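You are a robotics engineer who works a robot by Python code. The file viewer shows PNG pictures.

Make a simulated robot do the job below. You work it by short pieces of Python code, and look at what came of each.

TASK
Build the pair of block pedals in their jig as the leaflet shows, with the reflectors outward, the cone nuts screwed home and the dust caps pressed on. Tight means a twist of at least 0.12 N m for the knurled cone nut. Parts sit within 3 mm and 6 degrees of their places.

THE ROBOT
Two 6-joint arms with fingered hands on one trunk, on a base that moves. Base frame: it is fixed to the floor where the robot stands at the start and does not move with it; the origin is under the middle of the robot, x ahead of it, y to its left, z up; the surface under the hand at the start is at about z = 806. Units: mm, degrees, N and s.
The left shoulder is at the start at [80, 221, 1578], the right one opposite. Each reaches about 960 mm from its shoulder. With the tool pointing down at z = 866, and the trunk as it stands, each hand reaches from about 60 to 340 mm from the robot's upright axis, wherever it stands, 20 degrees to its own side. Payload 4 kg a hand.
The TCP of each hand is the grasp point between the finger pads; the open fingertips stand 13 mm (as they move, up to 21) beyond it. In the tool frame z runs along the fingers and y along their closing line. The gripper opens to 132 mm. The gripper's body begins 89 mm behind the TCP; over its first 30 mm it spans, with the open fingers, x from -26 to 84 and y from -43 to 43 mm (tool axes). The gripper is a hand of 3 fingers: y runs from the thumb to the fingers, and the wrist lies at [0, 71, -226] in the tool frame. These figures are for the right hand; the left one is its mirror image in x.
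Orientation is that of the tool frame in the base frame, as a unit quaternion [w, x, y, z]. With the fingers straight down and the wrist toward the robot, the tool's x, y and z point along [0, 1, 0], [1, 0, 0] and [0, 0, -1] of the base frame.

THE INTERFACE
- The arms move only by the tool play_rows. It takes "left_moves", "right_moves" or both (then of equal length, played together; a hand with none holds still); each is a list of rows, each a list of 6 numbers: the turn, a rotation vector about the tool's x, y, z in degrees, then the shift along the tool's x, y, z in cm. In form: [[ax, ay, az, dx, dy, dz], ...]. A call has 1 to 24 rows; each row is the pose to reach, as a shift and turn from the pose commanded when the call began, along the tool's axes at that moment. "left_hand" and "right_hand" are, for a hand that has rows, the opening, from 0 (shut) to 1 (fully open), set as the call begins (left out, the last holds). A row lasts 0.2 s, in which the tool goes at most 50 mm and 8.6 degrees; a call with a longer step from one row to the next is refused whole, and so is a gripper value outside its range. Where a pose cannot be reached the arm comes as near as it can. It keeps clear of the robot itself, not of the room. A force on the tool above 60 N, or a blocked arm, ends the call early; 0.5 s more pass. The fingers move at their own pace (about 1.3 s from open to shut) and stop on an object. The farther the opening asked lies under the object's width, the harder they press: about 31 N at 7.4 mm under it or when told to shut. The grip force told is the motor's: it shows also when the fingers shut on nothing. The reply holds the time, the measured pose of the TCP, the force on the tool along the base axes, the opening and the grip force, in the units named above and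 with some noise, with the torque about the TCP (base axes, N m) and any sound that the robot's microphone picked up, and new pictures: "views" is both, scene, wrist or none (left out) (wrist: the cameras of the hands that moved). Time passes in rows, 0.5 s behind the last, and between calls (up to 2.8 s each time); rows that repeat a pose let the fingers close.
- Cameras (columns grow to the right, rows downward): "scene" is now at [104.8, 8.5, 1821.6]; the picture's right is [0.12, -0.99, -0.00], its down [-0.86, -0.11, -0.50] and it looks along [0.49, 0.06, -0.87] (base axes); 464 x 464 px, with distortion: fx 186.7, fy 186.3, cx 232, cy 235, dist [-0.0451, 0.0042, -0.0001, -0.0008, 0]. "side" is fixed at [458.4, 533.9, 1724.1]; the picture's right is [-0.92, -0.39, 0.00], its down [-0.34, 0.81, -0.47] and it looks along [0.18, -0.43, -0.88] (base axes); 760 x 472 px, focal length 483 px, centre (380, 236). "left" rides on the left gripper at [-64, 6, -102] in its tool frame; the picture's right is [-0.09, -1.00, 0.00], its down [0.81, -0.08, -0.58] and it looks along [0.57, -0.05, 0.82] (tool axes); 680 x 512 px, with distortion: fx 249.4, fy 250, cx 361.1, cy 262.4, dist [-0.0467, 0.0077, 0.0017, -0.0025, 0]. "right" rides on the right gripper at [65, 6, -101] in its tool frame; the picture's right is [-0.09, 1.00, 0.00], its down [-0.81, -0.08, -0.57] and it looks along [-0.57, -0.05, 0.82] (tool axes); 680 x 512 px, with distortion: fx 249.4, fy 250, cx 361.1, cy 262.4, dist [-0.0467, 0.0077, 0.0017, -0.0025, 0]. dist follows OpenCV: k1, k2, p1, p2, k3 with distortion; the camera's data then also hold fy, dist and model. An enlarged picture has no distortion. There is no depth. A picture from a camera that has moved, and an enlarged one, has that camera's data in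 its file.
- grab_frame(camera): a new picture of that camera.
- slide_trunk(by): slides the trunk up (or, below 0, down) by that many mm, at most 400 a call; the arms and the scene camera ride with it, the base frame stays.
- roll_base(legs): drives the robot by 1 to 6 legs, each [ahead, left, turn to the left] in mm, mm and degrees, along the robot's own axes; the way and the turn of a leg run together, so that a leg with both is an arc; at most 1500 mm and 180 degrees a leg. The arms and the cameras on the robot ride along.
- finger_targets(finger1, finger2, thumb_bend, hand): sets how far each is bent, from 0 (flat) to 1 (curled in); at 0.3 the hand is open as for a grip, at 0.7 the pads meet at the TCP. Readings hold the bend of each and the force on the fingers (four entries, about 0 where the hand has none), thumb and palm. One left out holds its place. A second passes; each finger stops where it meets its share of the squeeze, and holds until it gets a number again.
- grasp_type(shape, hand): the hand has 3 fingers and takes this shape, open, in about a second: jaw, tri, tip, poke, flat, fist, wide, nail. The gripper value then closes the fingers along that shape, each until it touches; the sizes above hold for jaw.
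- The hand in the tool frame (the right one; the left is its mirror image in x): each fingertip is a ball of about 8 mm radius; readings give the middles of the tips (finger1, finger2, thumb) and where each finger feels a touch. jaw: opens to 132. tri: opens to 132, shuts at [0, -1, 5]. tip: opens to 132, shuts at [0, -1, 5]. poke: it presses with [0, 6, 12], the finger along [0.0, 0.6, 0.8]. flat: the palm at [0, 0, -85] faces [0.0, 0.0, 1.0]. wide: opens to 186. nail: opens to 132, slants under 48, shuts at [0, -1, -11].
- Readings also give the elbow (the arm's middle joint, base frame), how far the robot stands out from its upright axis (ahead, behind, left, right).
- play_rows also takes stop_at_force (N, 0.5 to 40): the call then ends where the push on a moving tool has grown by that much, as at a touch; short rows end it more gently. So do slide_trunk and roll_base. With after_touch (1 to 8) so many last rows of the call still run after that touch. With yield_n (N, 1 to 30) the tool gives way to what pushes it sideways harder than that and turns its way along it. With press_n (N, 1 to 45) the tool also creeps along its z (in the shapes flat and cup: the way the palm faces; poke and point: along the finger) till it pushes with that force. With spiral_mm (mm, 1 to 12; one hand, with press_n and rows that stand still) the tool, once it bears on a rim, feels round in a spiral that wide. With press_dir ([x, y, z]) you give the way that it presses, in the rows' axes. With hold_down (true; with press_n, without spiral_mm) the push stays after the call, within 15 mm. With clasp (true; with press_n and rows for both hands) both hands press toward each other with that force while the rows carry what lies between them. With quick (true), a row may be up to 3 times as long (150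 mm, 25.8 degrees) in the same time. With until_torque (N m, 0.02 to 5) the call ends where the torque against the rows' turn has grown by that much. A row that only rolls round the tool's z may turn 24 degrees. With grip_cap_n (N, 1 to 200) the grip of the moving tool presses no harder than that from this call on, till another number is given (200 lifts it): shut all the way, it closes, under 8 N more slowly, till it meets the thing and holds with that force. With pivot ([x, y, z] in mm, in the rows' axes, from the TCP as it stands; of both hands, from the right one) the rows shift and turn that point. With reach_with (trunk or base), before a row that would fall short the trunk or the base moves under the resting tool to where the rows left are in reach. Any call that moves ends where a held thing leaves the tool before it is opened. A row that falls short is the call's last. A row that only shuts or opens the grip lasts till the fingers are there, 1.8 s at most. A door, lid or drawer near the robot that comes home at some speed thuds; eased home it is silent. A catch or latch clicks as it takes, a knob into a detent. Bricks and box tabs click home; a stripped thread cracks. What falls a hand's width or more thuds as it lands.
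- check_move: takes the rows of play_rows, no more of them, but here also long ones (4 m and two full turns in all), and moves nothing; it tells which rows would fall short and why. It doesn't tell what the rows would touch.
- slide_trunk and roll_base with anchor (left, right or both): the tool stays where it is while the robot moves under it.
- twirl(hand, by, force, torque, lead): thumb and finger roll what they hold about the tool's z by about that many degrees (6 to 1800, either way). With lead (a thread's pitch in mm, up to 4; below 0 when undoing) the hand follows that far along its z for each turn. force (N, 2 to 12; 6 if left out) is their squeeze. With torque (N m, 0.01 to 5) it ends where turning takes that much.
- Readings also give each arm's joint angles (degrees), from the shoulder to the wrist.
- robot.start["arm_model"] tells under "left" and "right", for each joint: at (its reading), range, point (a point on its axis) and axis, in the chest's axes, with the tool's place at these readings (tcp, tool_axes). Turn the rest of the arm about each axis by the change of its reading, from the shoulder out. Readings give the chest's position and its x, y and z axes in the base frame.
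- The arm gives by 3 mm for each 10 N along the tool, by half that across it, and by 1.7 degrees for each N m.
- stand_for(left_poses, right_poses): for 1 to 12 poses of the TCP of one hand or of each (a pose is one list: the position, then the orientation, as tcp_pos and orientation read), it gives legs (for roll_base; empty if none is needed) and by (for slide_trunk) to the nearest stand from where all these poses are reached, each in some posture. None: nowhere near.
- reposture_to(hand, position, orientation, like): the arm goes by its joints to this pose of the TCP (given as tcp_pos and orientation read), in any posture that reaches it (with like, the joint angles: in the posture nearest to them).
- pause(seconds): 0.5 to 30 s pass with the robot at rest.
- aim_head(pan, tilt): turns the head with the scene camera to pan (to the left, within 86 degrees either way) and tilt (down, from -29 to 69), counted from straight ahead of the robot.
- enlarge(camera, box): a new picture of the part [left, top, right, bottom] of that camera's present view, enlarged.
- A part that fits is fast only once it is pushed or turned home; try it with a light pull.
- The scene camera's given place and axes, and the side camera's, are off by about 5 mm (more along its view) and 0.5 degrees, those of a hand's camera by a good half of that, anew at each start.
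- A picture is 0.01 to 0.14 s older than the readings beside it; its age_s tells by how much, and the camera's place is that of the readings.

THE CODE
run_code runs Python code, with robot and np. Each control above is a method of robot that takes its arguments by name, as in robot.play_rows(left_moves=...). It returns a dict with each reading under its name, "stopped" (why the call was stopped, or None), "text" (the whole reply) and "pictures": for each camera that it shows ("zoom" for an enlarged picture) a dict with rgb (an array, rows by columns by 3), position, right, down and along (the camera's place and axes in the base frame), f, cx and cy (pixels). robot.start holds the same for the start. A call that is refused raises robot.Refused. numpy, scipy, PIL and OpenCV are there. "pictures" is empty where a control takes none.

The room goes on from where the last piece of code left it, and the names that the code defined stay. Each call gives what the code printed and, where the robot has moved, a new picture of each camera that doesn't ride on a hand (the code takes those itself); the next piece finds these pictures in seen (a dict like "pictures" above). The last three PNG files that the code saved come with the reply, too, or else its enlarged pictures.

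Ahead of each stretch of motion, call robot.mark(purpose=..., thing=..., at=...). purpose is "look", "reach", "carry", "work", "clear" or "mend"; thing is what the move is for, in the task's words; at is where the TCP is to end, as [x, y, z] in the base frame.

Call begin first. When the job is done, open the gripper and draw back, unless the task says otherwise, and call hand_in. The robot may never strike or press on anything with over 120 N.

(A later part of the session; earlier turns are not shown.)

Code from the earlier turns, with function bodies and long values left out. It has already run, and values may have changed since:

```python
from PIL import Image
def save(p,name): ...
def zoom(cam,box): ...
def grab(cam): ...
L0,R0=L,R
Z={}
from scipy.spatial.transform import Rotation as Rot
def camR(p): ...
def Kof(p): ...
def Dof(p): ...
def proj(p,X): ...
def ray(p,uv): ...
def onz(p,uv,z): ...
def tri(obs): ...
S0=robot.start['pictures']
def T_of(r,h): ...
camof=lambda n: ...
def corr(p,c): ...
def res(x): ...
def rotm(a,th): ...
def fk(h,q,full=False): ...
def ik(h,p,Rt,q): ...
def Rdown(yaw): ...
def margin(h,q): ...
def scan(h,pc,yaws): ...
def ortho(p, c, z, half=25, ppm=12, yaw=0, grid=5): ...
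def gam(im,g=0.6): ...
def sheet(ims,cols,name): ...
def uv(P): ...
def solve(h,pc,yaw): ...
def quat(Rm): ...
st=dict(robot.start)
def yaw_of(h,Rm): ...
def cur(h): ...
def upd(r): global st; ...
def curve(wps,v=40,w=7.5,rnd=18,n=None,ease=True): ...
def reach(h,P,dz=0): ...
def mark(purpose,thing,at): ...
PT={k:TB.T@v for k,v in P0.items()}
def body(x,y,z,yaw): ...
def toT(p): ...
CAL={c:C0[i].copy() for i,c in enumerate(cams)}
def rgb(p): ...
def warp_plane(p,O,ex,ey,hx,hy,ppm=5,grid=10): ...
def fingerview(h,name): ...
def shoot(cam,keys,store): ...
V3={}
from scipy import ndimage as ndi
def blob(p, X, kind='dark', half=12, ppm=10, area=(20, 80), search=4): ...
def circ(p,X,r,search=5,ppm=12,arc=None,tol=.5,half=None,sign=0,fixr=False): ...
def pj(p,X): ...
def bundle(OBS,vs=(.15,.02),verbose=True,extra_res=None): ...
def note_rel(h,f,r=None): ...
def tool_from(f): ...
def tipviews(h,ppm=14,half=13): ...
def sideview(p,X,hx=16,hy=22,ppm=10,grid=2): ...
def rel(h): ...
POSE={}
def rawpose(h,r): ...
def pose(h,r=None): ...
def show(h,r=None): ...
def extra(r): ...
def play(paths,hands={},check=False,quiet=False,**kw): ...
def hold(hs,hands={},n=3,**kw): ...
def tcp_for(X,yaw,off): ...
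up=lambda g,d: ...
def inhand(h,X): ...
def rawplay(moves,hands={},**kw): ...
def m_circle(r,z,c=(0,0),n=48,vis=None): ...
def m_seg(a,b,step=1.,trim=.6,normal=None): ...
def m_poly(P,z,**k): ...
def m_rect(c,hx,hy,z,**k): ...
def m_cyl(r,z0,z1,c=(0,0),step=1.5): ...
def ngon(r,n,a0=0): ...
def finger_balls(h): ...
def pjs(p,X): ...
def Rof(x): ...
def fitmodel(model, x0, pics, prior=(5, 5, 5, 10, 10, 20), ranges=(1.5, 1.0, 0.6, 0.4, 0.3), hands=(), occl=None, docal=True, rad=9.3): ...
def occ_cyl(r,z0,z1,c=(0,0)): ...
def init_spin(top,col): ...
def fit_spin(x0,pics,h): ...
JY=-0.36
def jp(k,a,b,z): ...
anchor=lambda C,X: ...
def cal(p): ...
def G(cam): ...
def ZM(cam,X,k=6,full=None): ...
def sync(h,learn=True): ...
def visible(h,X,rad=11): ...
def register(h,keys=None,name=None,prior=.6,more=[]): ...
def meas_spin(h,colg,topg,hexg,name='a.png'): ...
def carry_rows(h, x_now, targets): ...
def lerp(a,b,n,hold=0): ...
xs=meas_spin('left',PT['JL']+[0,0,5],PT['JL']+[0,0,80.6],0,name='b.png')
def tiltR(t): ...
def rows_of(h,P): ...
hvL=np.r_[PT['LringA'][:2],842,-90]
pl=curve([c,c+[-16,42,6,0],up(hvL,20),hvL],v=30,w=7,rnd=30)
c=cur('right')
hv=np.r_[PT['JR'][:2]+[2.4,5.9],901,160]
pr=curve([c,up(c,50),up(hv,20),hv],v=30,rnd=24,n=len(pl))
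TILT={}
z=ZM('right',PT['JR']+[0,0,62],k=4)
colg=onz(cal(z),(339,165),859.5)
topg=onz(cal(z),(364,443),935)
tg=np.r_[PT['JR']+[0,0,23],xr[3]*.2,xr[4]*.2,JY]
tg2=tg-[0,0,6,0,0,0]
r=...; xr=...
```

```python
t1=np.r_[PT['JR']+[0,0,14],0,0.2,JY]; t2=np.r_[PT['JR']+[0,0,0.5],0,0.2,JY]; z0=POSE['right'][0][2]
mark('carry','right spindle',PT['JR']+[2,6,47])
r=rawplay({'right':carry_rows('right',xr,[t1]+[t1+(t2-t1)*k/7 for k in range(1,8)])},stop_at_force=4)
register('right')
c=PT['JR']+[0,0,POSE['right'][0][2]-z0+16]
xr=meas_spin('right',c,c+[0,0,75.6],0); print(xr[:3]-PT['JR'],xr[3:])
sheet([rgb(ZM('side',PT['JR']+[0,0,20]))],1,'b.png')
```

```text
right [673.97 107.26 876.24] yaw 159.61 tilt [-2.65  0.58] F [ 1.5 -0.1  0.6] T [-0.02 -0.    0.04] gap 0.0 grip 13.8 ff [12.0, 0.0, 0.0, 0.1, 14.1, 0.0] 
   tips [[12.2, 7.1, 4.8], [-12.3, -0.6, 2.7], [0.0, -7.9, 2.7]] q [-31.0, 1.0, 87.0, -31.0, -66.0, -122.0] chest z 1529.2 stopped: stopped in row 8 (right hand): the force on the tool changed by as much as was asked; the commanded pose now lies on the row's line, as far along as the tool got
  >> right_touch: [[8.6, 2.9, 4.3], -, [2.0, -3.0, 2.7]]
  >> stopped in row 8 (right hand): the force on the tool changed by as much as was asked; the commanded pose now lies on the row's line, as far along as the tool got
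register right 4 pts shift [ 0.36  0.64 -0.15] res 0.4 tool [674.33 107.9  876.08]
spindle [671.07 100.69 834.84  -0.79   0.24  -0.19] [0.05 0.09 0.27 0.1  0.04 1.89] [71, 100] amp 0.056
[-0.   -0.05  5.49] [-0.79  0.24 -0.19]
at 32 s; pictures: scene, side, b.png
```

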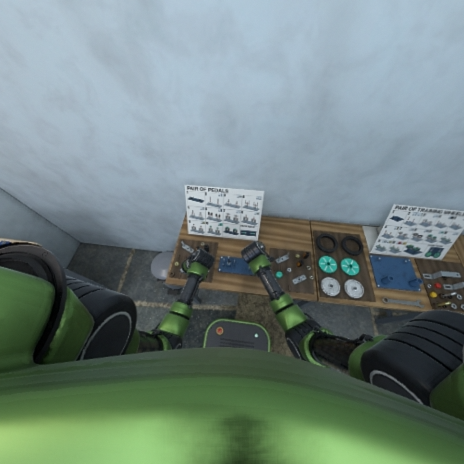

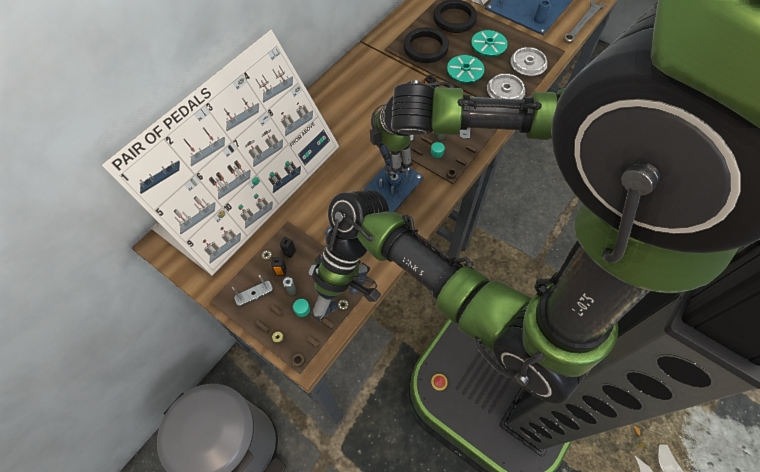

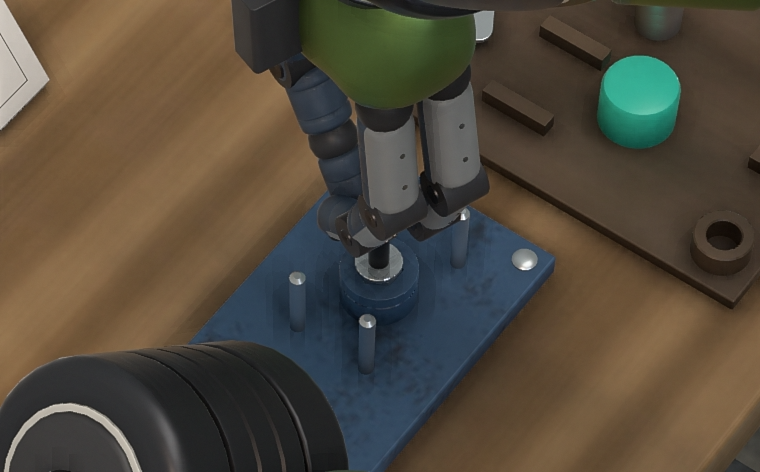

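```python
mark('clear','right spindle',cur('right'))
r=upd(robot.grasp_type(shape='nail',hand='right')); extra(r); sync('right'); show('right'); register('right')
xr=meas_spin('right',PT['JR']+[0,0,5],PT['JR']+[0,0,80.6],0); print(xr[:3]-PT['JR'],xr[3:])
sync('left'); show('left')
zr=ZM('left',PT['LringA']); px,Y,ov=blob(zr,PT['LringA'],'bright',half=16,area=(250,420)); print('ring',Y-PT['LringA'],inhand('left',Y))
ims=[gam(ortho(cal(Z['r1']['T']),(PT['RringA']+PT['RringB'])/2,808.8,half=50,ppm=6,grid=10))]
f=ZM('left',POSE['left'][0]+[0,0,8],k=3.5); p,Rm=POSE['left']
ims.append(gam(rgb(f)))
sheet(ims,2,'b.png')
save(ZM('side',POSE['left'][0]),'c.png')
```

```text
right [673.62 107.3  876.15] yaw 159.62 tilt [-2.63  0.6 ] F [ 0.3  0.1 -0.2] T [-0.03  0.02 -0.02] gap 130.8 grip 0.1 ff [0.0, 0.0, 0.0, 0.1, 0.0, 0.1] 
   tips [[12.6, 71.0, 5.3], [-12.2, 66.3, 8.1], [-0.5, -71.4, 6.3]] q [-31.0, 1.0, 87.0, -31.0, -66.0, -122.0] chest z 1529.3 stopped: None
register right 8 pts shift [ 0.2   0.66 -0.1 ] res 0.9 tool [673.81 107.97 876.05]
spindle [670.9  100.61 834.64  -0.32  -0.04  -0.88] [0.05 0.09 0.24 0.08 0.04 1.85] [72, 98] amp 0.055
[-0.17 -0.12  5.28] [-0.32 -0.04 -0.88]
left [582.92 400.76 842.39] yaw -90.19 tilt [ 0.1  -0.33] F [-0.4  0.1  1.2] T [-0.    0.01 -0.04] gap 29.7 grip 0.1 ff [0.0, 0.1, 0.0, 0.0, 0.0, 0.1] 
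   tips [[-12.6, 23.3, -11.6], [12.7, 23.0, -10.9], [0.1, -23.5, -12.0]] q [-8.0, -12.0, 94.0, -39.0, -89.0, -78.0] chest z 1529.3 stopped: None
ring [0.25 0.42 0.  ] [-0.33 -0.66 31.71]
at 33 s; pictures: scene, side, b.png, c.png
```

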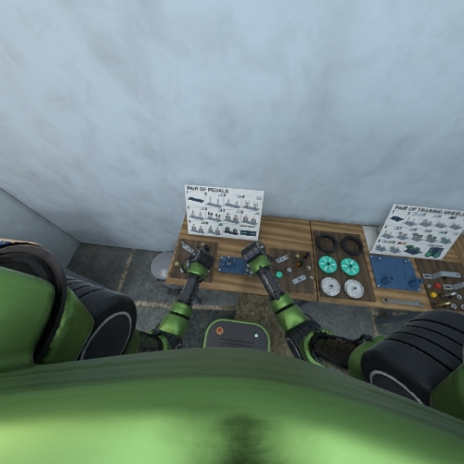

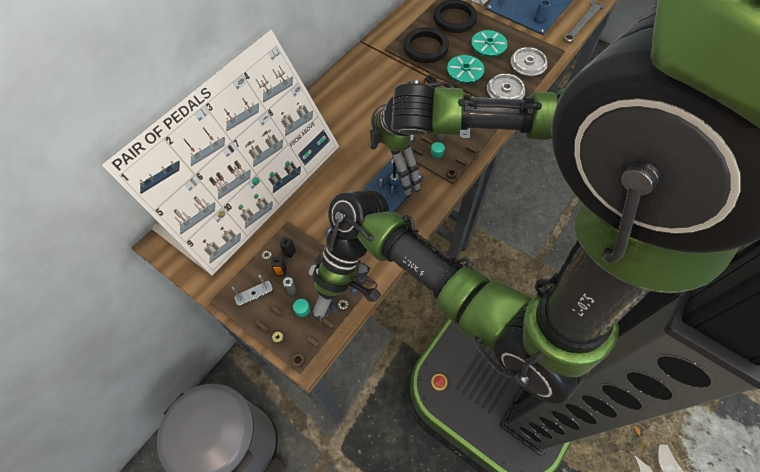

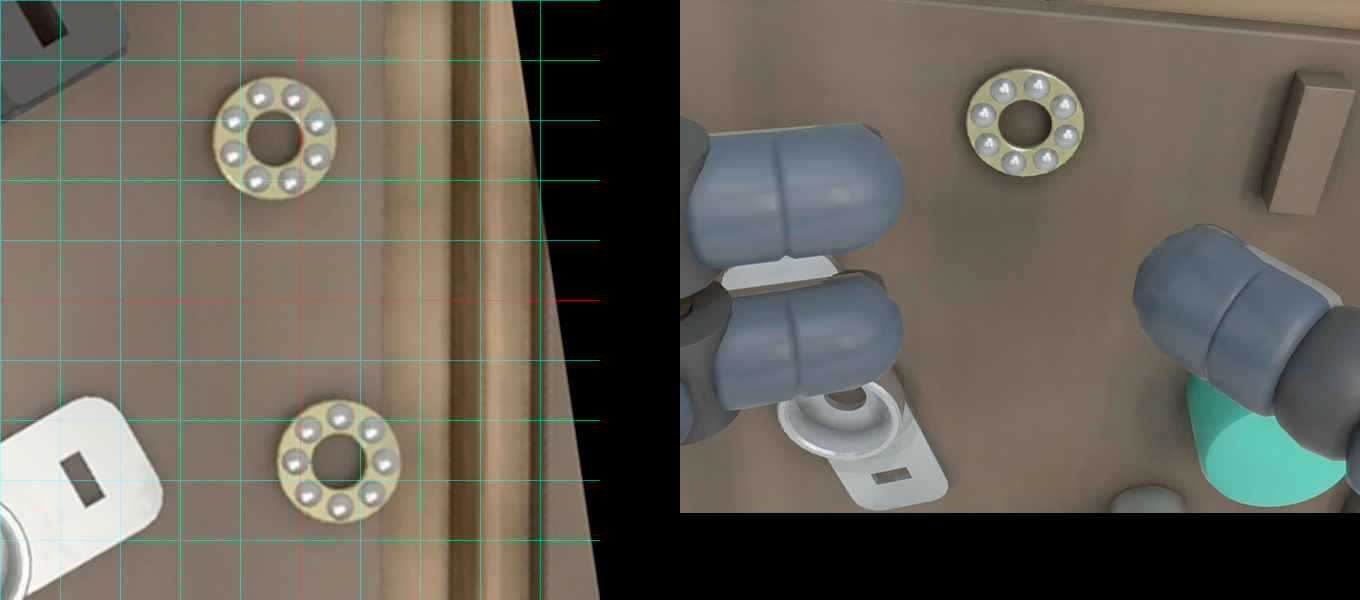

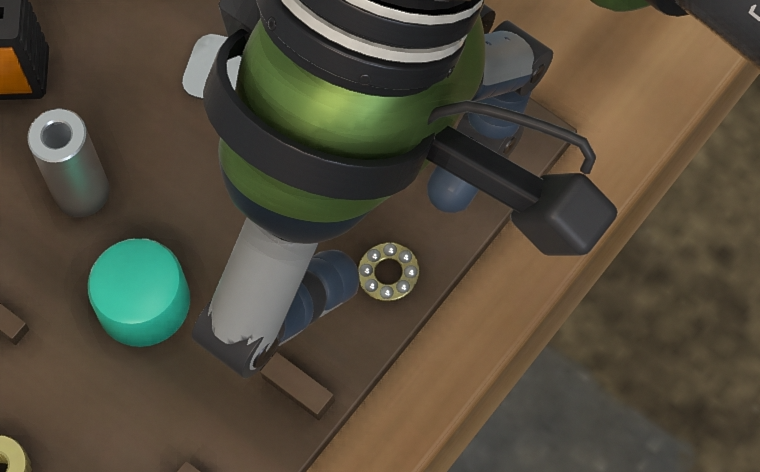

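```python
R0T=dict(toT(R0),cam='right')
im=gam(ortho(cal(R0T),[670,-240],808.8,half=100,ppm=4,grid=20))
im2=gam(ortho(cal(R0T),[670,-240],825,half=100,ppm=4,grid=20))
sheet([im,im2],2,'a.png')
fingerview('left','b.png')
```

```text
at 33 s; pictures: a.png, b.png
```

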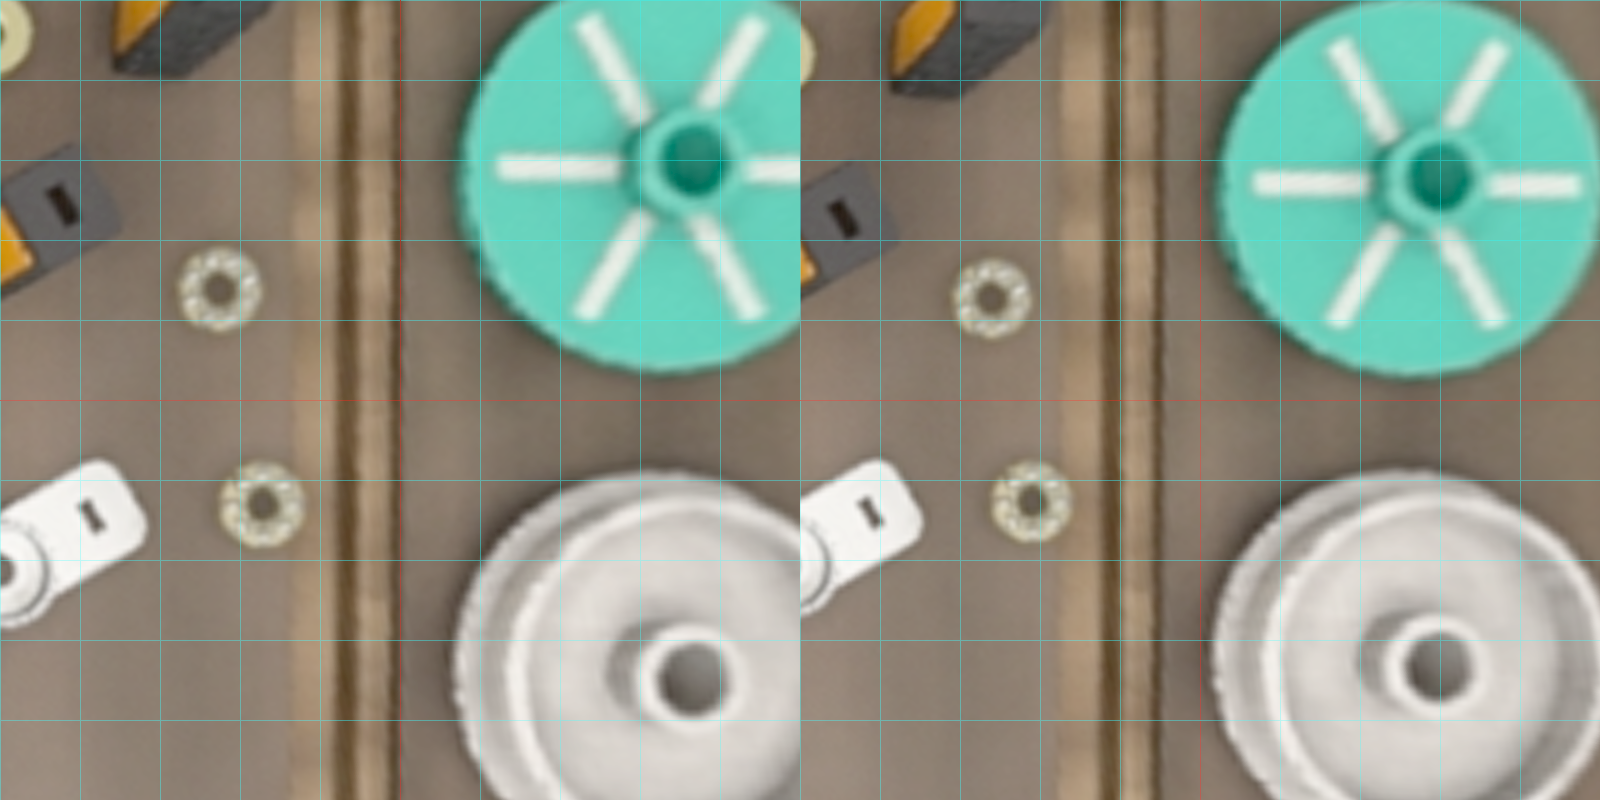

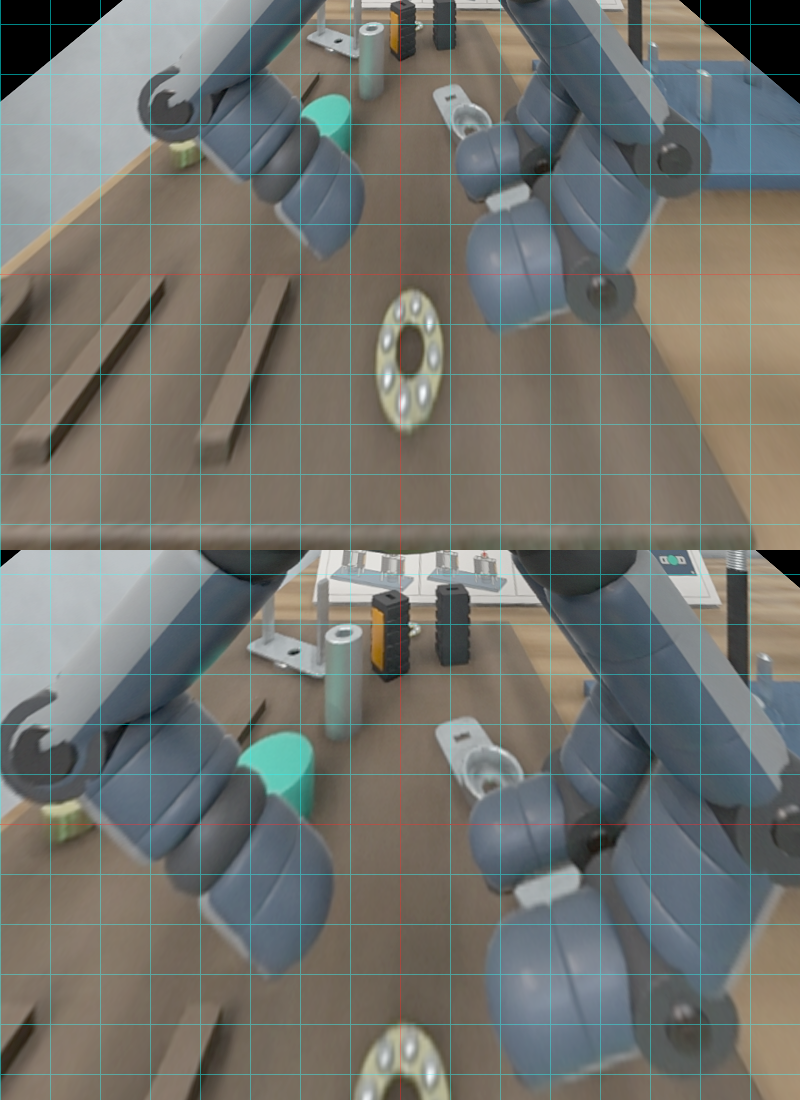

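```python
c=cur('right'); hvR=np.r_[PT['RringB'][:2],842,140]
pr=curve([c,c+[-14,-42,10,0],np.r_[hvR[:2],897,140],hvR],v=36,rnd=26)
c=cur('left'); gL=tcp_for([*Y[:2],810.5],-90.2,[0,1,0])
pl=curve([c,gL],n=5)
print(len(pr),reach('right',pr))
mark('reach','ball rings',gL)
r=play({'left':pl,'right':pr},hands={'right':30/132})
def meas_ring(h,k,name=None):
    zr=ZM(h,PT[k]); px,Y,ov=blob(zr,PT[k],'bright',half=16,area=(250,420))
    if Y is not None: print(k,Y-PT[k],'in hand',inhand(h,Y))
    return Y,ov
YR,ov=meas_ring('right','RringB'); YL,ov2=meas_ring('left','LringA')
sheet([rgb(ZM('left',PT['LringA'],k=4)),rgb(ZM('right',PT['RringB'],k=2))],2,'a.png')
```

```text
12 50/5 46/5 44/5 41/5 38/5 35/5 32/5 29/5 27/5 26/5 28/5 29/5
left [582.96 402.12 809.67] yaw -90.09 tilt [-0.03  0.14] F [-0.3  0.1 -0.5] T [ 0.04 -0.02  0.01] gap 29.7 grip 0.1 ff [0.1, 0.0, 0.0, 0.0, 0.0, 0.0] 
   tips [[-12.6, 23.3, -11.6], [12.7, 23.0, -10.9], [0.1, -23.5, -12.0]] q [-8.0, -10.0, 86.0, -40.0, -85.0, -75.0] chest z 1528.3 stopped: None
   miss [ 0.31 -0.11 -0.83  0.11]
right [ 697.32 -195.98  838.36] yaw 139.93 tilt [0.12 0.27] F [-0.4  0.1  0.4] T [0.01 0.   0.  ] gap 29.6 grip 0.1 ff [0.0, 0.0, 0.0, 0.1, 0.1, 0.1] 
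   tips [[12.5, 23.3, -10.8], [-11.5, 22.9, -11.8], [0.1, -23.6, -12.1]] q [13.0, -1.0, 82.0, -23.0, -47.0, -142.0] chest z 1528.3 stopped: None
   miss [-0.58 -1.66 -3.64 -0.07]
RringB [-0.12 -0.06  0.  ] in hand [-1.38  0.64 27.68]
LringA [-0.61  0.6   0.  ] in hand [-1.17  0.7  -1.01]
at 36 s; pictures: scene, side, a.png
```

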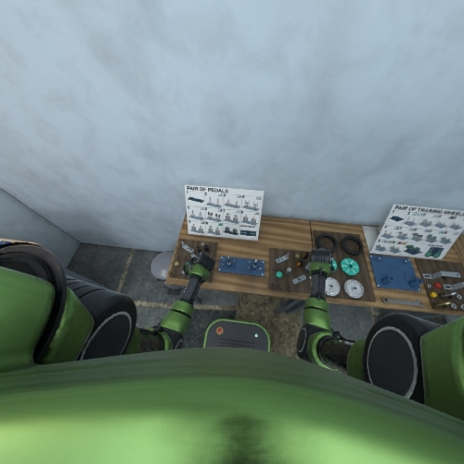

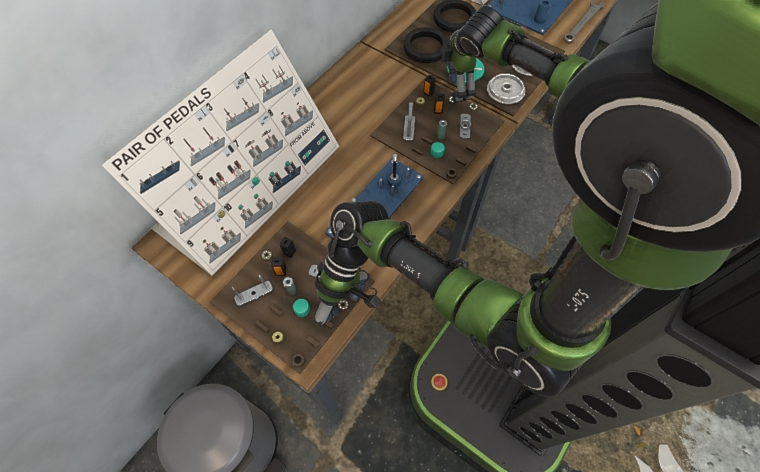

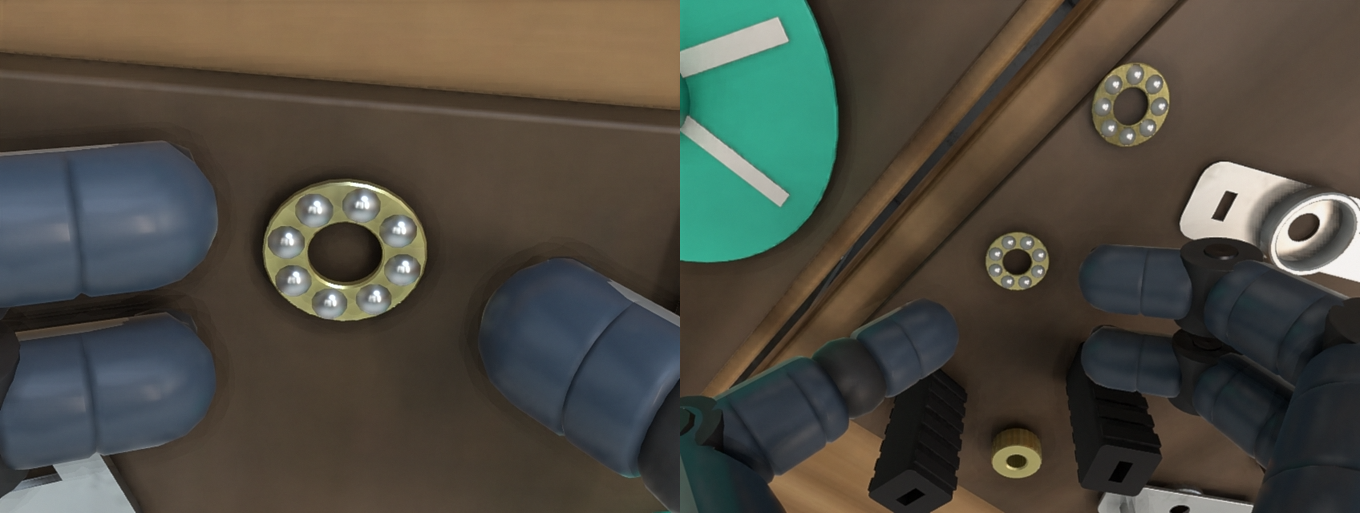

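```python
mark('reach','left ball ring',cur('left')-[0,0,4,0])
r=rawplay({'left':[[0,0,0,-.08,0,0]]*6},press_n=3)
YL,_=meas_ring('left','LringA'); a=rgb(ZM('left',PT['LringA'],k=4))
if st['left_wrist_force'][2]>1.5:
    r=rawplay({'left':[[0]*6]*6},hands={'left':0},press_n=3,grip_cap_n=5)
sheet([a,rgb(ZM('left',PT['LringA'],k=4))],2,'a.png')
```

```text
left [582.01 402.03 804.29] yaw -90.14 tilt [-0.07  0.22] F [ 0.1  0.2 -0.4] T [ 0.    0.   -0.03] gap 29.7 grip 0.2 ff [0.0, 0.1, 0.1, 0.0, 0.1, 0.0] 
   tips [[-12.6, 23.3, -11.6], [12.7, 23.0, -10.9], [0.1, -23.5, -12.0]] q [-8.0, -10.0, 85.0, -40.0, -84.0, -74.0] chest z 1528.3 stopped: None
  >> left_mean force: [0.08, -0.15, -0.25]
  >> right_mean force: [-0.08, -0.26, 0.22]
LringA [-0.74  0.49  0.  ] in hand [-0.35  0.7  -6.39]
at 38 s; pictures: scene, side, a.png
```

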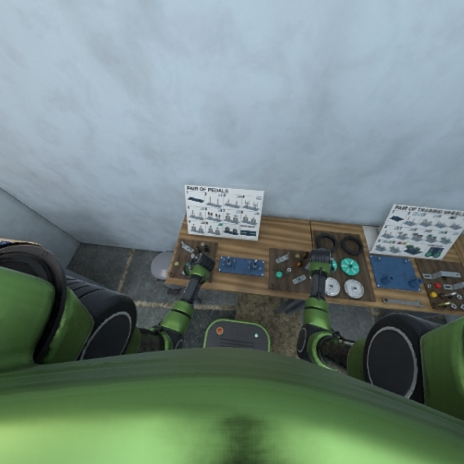

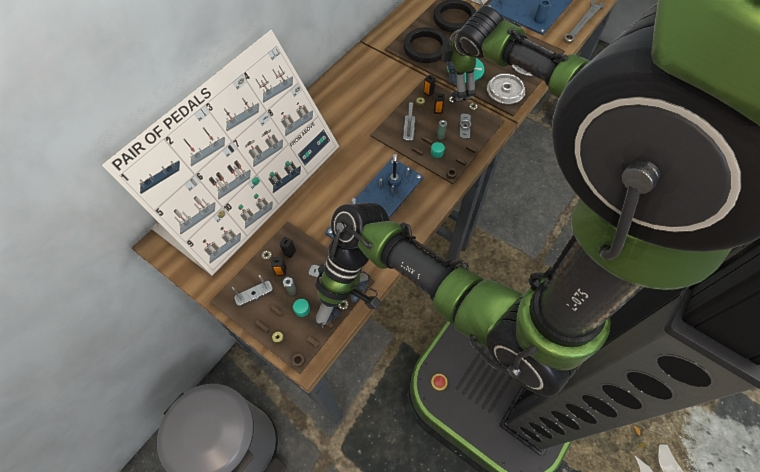

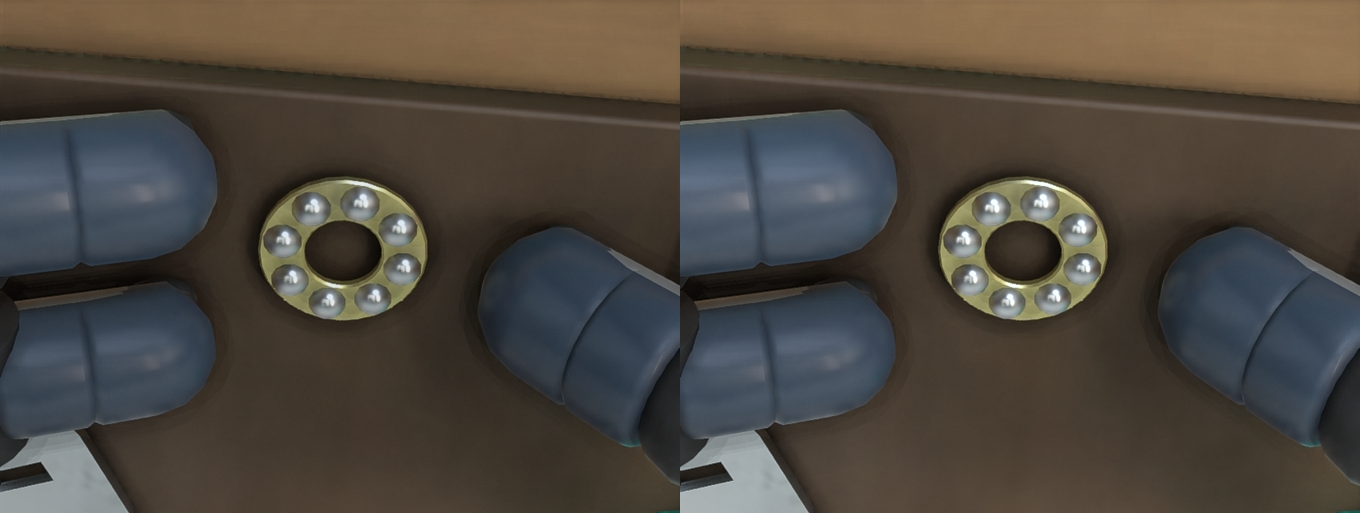

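```python
r=rawplay({'left':[[0]*6]*6},press_n=3)
YL,_=meas_ring('left','LringA'); a=rgb(ZM('left',PT['LringA'],k=4))
print(st.get('left_mean force'))
sheet([a,rgb(ZM('side',PT['LringA']))],2,'a.png')
```

```text
left [582.87 401.39 804.36] yaw -90.09 tilt [0.03 0.48] F [0.3 1.2 4.8] T [0.11 0.05 0.06] gap 30.3 grip 0.1 ff [0.0, 0.0, 0.0, 0.0, 5.1, 0.0] 
   tips [[-12.6, 23.3, -11.6], [12.7, 23.0, -10.9], [0.1, -23.5, -12.0]] q [-8.0, -10.0, 85.0, -40.0, -84.0, -74.0] chest z 1528.3 stopped: None
  >> left_mean force: [0.11, 0.26, 2.94]
  >> left_touch: [-, -, [-0.3, -23.2, -2.9]]
  >> right_mean force: [0.35, -0.07, -0.05]
LringA [ 0.9  -0.27  0.  ] in hand [ 0.43  0.79 -6.32]
[0.11, 0.26, 2.94]
at 39 s; pictures: scene, side, a.png
```

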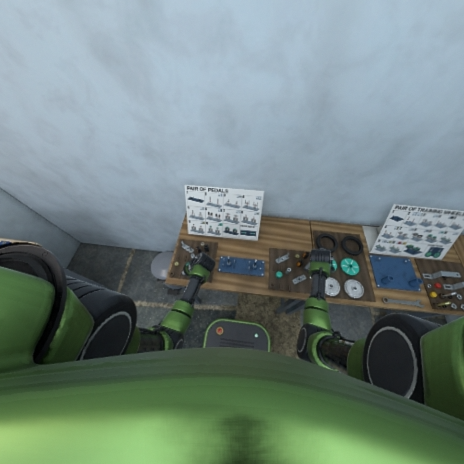

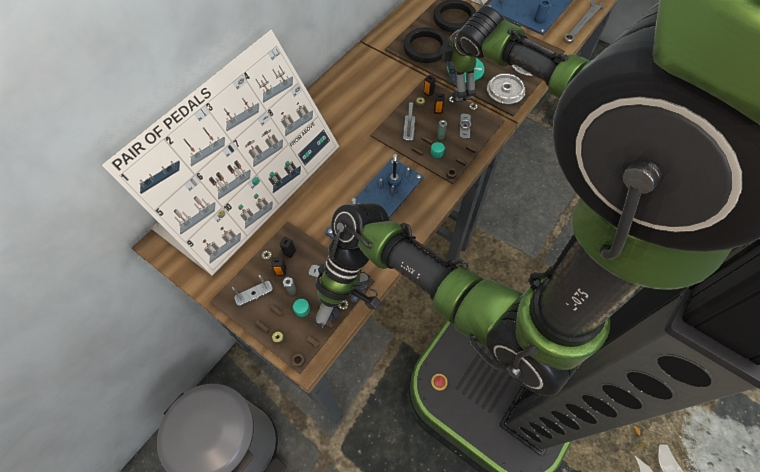

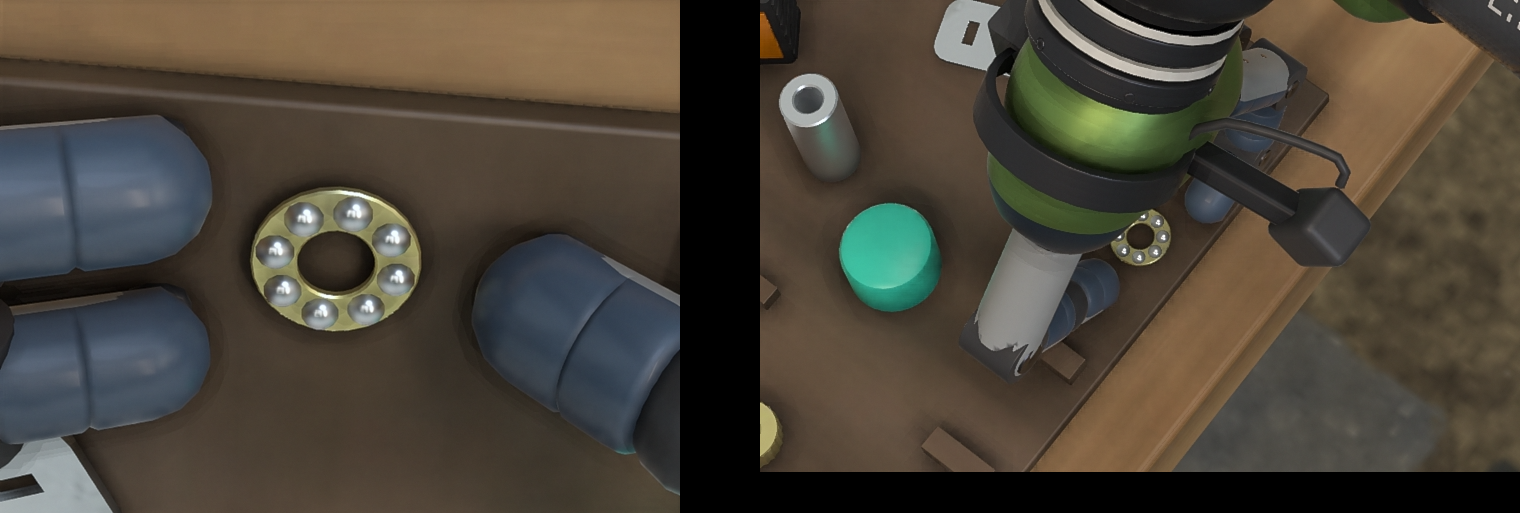

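```python
r=rawplay({'left':[[0]*6]*6},hands={'left':0},press_n=3,grip_cap_n=5)
def shift_z(dz):
    for k in PT: PT[k]=PT[k]+[0,0,dz]
    for h in('left','right'): CAL[h][:3]+=rel(h)[1]@np.array([0,0,-dz])
    CAL['side'][:3]+=camR(S0['side'])@np.array([0,0,dz])
shift_z(-2.1); ZA=809.82-2.1
sheet([rgb(ZM('left',PT['LringA'],k=5)),rgb(ZM('side',PT['LringA']))],2,'a.png')
```

```text
left [582.16 401.41 804.37] yaw -90.13 tilt [0.01 0.3 ] F [-0.3  0.1  2.6] T [ 0.03  0.03 -0.03] gap 9.3 grip 4.7 ff [2.9, 2.6, 0.0, 0.1, 5.0, 0.1] 
   tips [[-12.5, 13.2, -10.8], [12.2, 12.6, -10.7], [-0.1, -12.2, -14.4]] q [-8.0, -10.0, 85.0, -40.0, -84.0, -74.0] chest z 1528.3 stopped: None
  >> left_mean force: [-0.28, -0.31, 3.15]
  >> left_touch: [[-6.7, 6.7, -2.7], [7.8, 6.5, -3.4], [1.1, -9.3, -5.9]]
  >> right_mean force: [0.11, -0.2, 0.13]
at 42 s; pictures: scene, side, a.png
```

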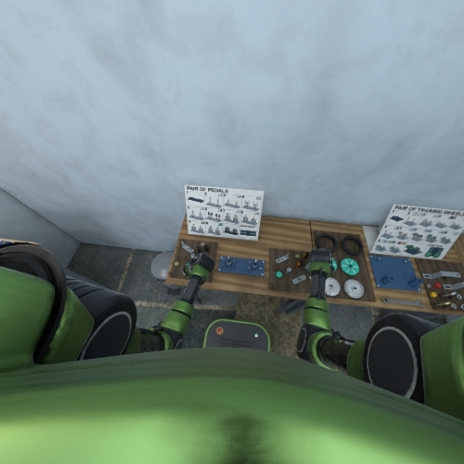

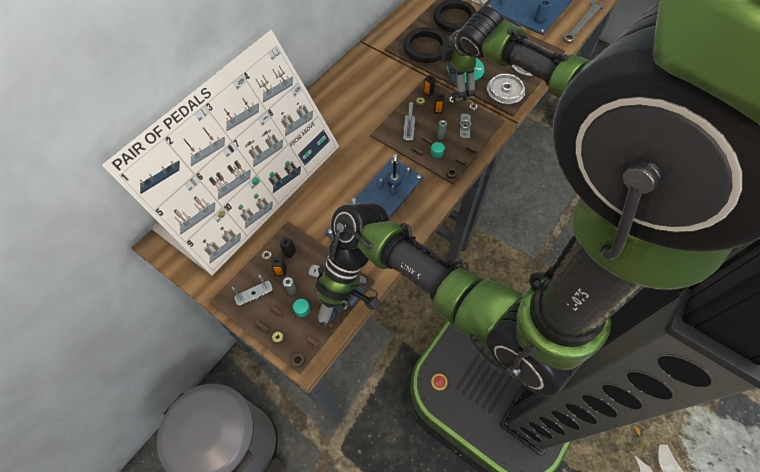

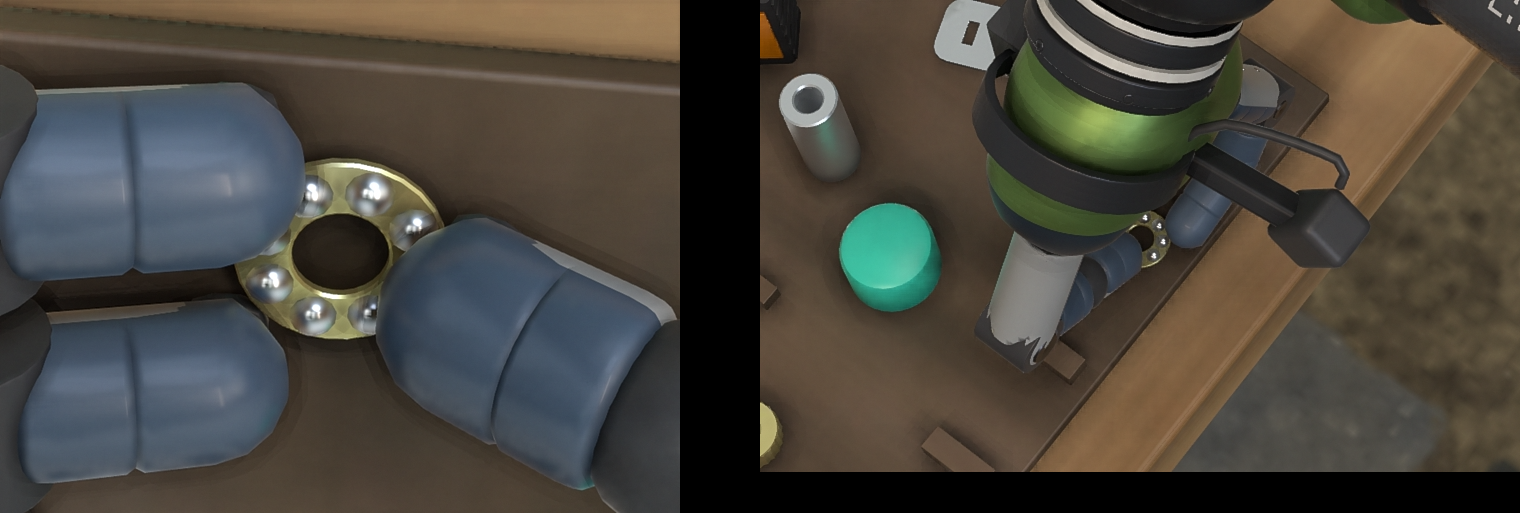

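```python
mark('carry','left ball ring',PT['JL']+[0,0,6])
r=rawplay({'left':[[0,0,0,0,0,-z] for z in(.4,1.1,1.9,2.7)]})
p,Rm=POSE['left']; c=p+Rm@[0,0,-5]
zr=ZM('left',c); sheet([rgb(zr),rgb(ZM('side',c))],2,'a.png')
```

```text
left [582.68 401.21 830.21] yaw -90.06 tilt [-0.01  0.22] F [-0.3  0.1 -0.2] T [0.06 0.   0.  ] gap 8.3 grip 4.6 ff [2.0, 1.7, 0.1, 0.0, 3.4, 0.0] 
   tips [[-11.6, 12.8, -10.6], [11.9, 12.0, -10.8], [0.2, -12.3, -12.7]] q [-8.0, -11.0, 91.0, -40.0, -88.0, -77.0] chest z 1528.3 stopped: None
  >> left_touch: [[-7.1, 5.5, -2.6], [7.3, 6.3, -3.8], [3.2, -9.9, -2.3]]
at 43 s; pictures: scene, side, a.png
```

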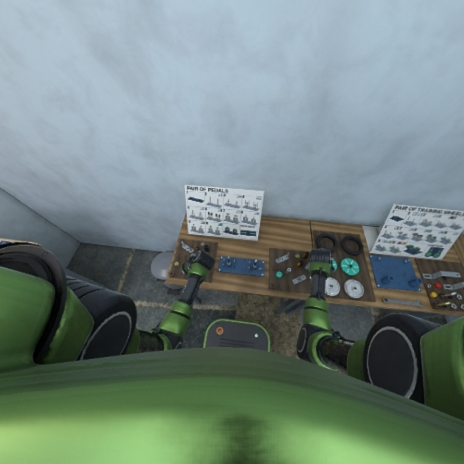

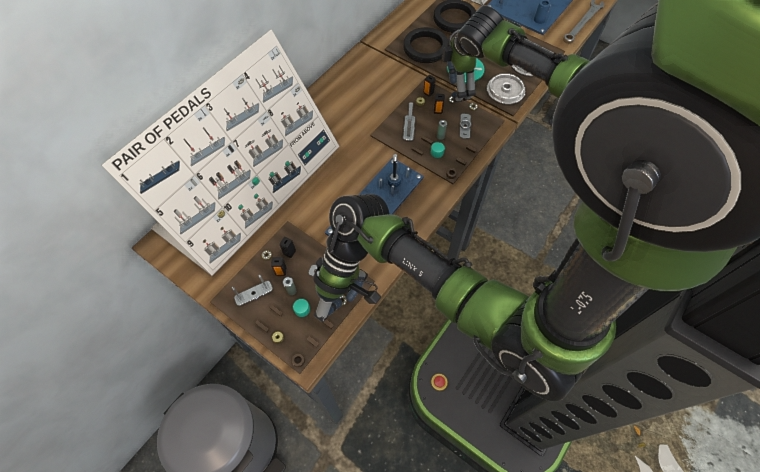

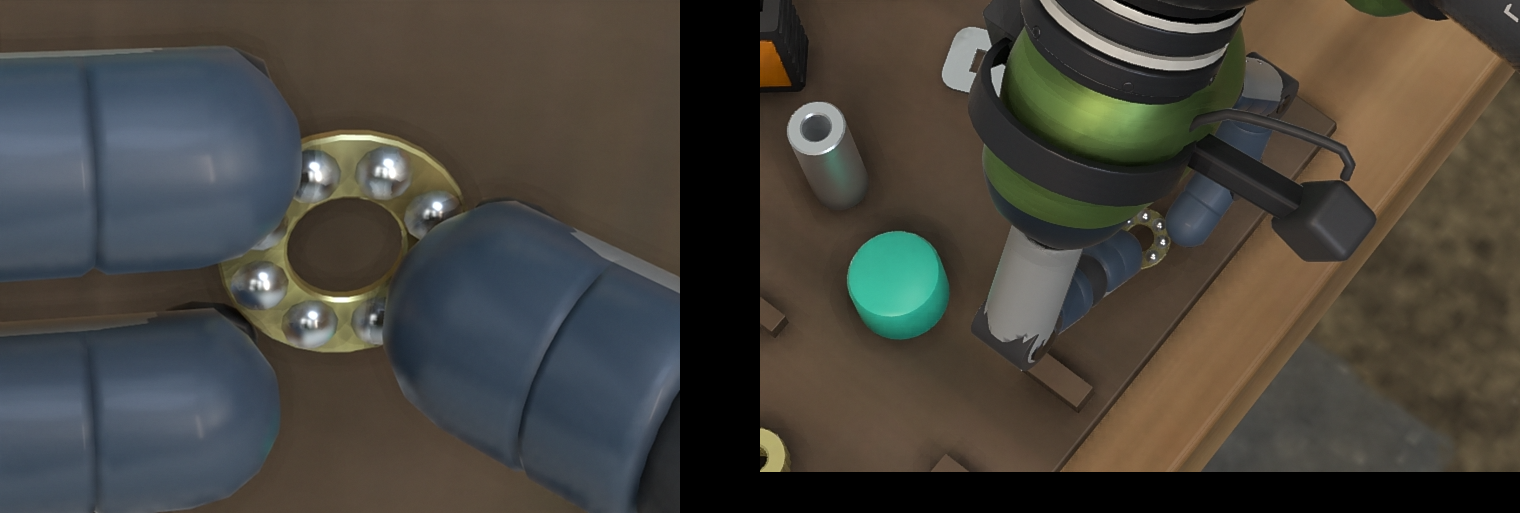

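```python
def m_sph(r,c,n=20):
    c=np.array(c,float)
    def f(cam):
        d=cam-c; d/=np.linalg.norm(d); a=np.cross(d,[0,0,1.]); a/=np.linalg.norm(a); b=np.cross(a,d); t=np.linspace(.15,np.pi-.15,n//2)
        return c+r*(np.cos(t)[:,None]*a+np.sin(t)[:,None]*b),-np.sin(t)[:,None]*a+np.cos(t)[:,None]*b
    return f
M_RING=[m_circle(10,.6,n=72,vis='far'),m_circle(10,-.6,n=72,vis='near'),m_circle(4.6,.6,n=48,vis='near'),m_circle(4.6,-.6,n=48,vis='far')]
f0=fitmodel(M_RING,[*PT['RringB'],0,0,0],[ZM('right',PT['RringB'])],ranges=(2,1,.5,.3,.2),prior=(3,3,3,10,10,.01)); print('ring on tray',f0['x'],f0['sd'],f0['inl'],PT['RringB'])
def meas_ringh(h,guess=(0,0,-3.5),tilt=(0,0)):
    p,Rm=POSE[h]; c=p+Rm@np.array(guess); zr=ZM(h,c); o=circ(zr,c,4.5,search=3,tol=.6)
    f=fitmodel(M_RING,[*o['X'],*tilt,0],[zr],hands=[h],ranges=(1,.8,.5,.3,.2,.15),prior=(3,3,2,10,10,.01),rad=8.6)
    x=f['x']; print('ring',x,f['sd'],f['inl'],'in hand',inhand(h,x[:3]),'axis in hand',np.degrees(Rm.T@Rof(x)[:,2])[:2]); return x,f['ov'][0]
x,ov=meas_ringh('left'); sheet([ov,f0['ov'][0]],2,'a.png')
```

```text
ring on tray [ 697.47 -194.61  809.54   -1.95    1.87    0.  ] [0.14 0.14 0.42 0.6  0.6  0.01] [72] [ 697.9  -194.32  808.58]
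ring [582.11 401.53 834.41  -5.32  -4.5   -0.  ] [0.24 0.03 0.37 0.6  0.64 0.01] [60] in hand [-0.57 -0.33 -4.21] axis in hand [-4.5  -5.52]
at 43 s; pictures: a.png
```

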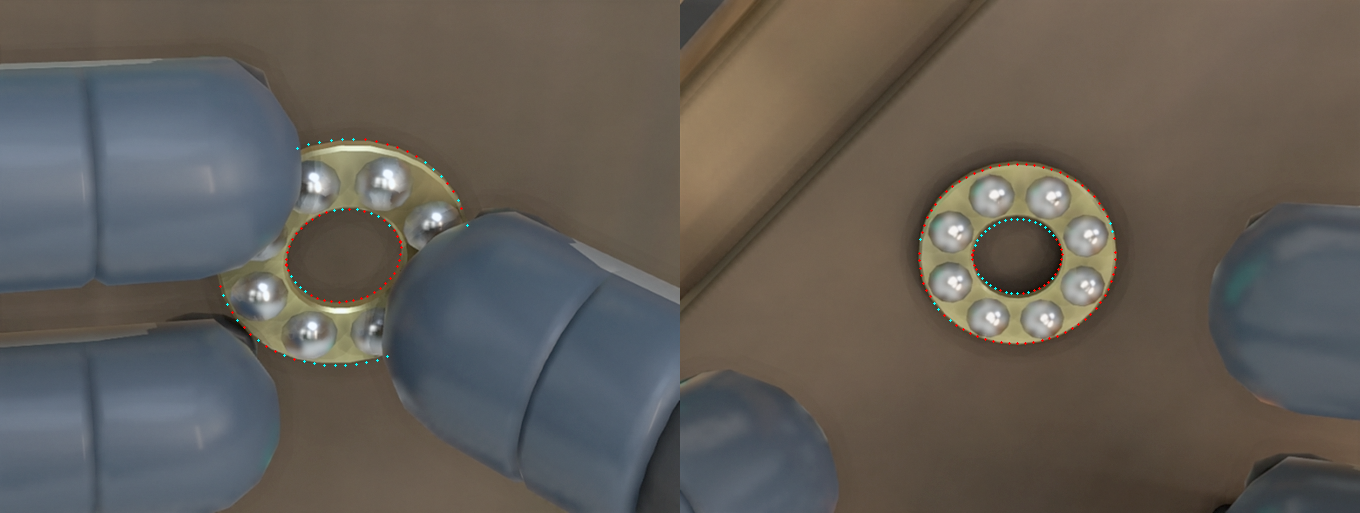

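```python
def radial(p,X,r0,r1,ppm=24,Rm=np.eye(3)):
    pc=cal(p); d=Rm.T@(X-pc['position']); a0=np.arctan2(d[1],d[0]); th=a0+np.radians(np.arange(0,360,3.)); rr=np.arange(r0,r1,.01)
    Pw=X+(np.stack([rr[None]*np.cos(th)[:,None],rr[None]*np.sin(th)[:,None],0*rr[None]*th[:,None]],-1))@Rm.T
    u=pjs(pc,Pw.reshape(-1,3)); g=ndi.gaussian_filter(np.asarray(p['rgb'],float)[...,1],.8)
    v=ndi.map_coordinates(g,[u[:,1],u[:,0]],order=1).reshape(len(th),-1); gr=ndi.gaussian_filter1d(v,4,axis=1,order=1)
    return gr,rr,np.degrees(np.arctan2(np.hypot(*d[:2]),-d[2]))
for nm,p,k in(('r now',ZM('right',PT['RringB']),'RringB'),('r nowA',ZM('right',PT['RringA']),'RringA'),('l3',V3['left','LringA'],'LringA'),('l2',Z['l2']['T'],'LringA'),('r1',Z['r1']['T'],'RringA'),('r1',Z['r1']['T'],'RringB')):
    px,Y,ov=blob(p,PT[k],'bright',half=16,area=(250,420))
    gr,rr,ang=radial(p,Y,3.6,5.2); ri=rr[gr.argmax(1)]; gr,rr,ang=radial(p,Y,9.4,11.2); ro=rr[gr.argmin(1)]
    f=lambda r,i:np.median(r[np.arange(i-3,i+4)%120])
    print(nm,'view angle %.0f'%ang,'hole across %.3f along %.3f | outer across %.3f along %.3f'%((f(ri,30)+f(ri,90))/2,(f(ri,0)+f(ri,60))/2,(f(ro,30)+f(ro,90))/2,(f(ro,0)+f(ro,60))/2))
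```

```text
r now view angle 26 hole across 4.615 along 4.675 | outer across 10.030 along 10.100
r nowA view angle 15 hole across 3.790 along 4.425 | outer across 10.545 along 9.950
l3 view angle 32 hole across 4.690 along 4.665 | outer across 10.045 along 10.175
l2 view angle 12 hole across 4.705 along 4.700 | outer across 10.135 along 10.135
r1 view angle 25 hole across 4.640 along 4.585 | outer across 10.135 along 10.165
r1 view angle 25 hole across 4.675 along 4.540 | outer across 10.165 along 10.220
at 43 s; pictures: 410_zoom.png, 411_zoom.png
```

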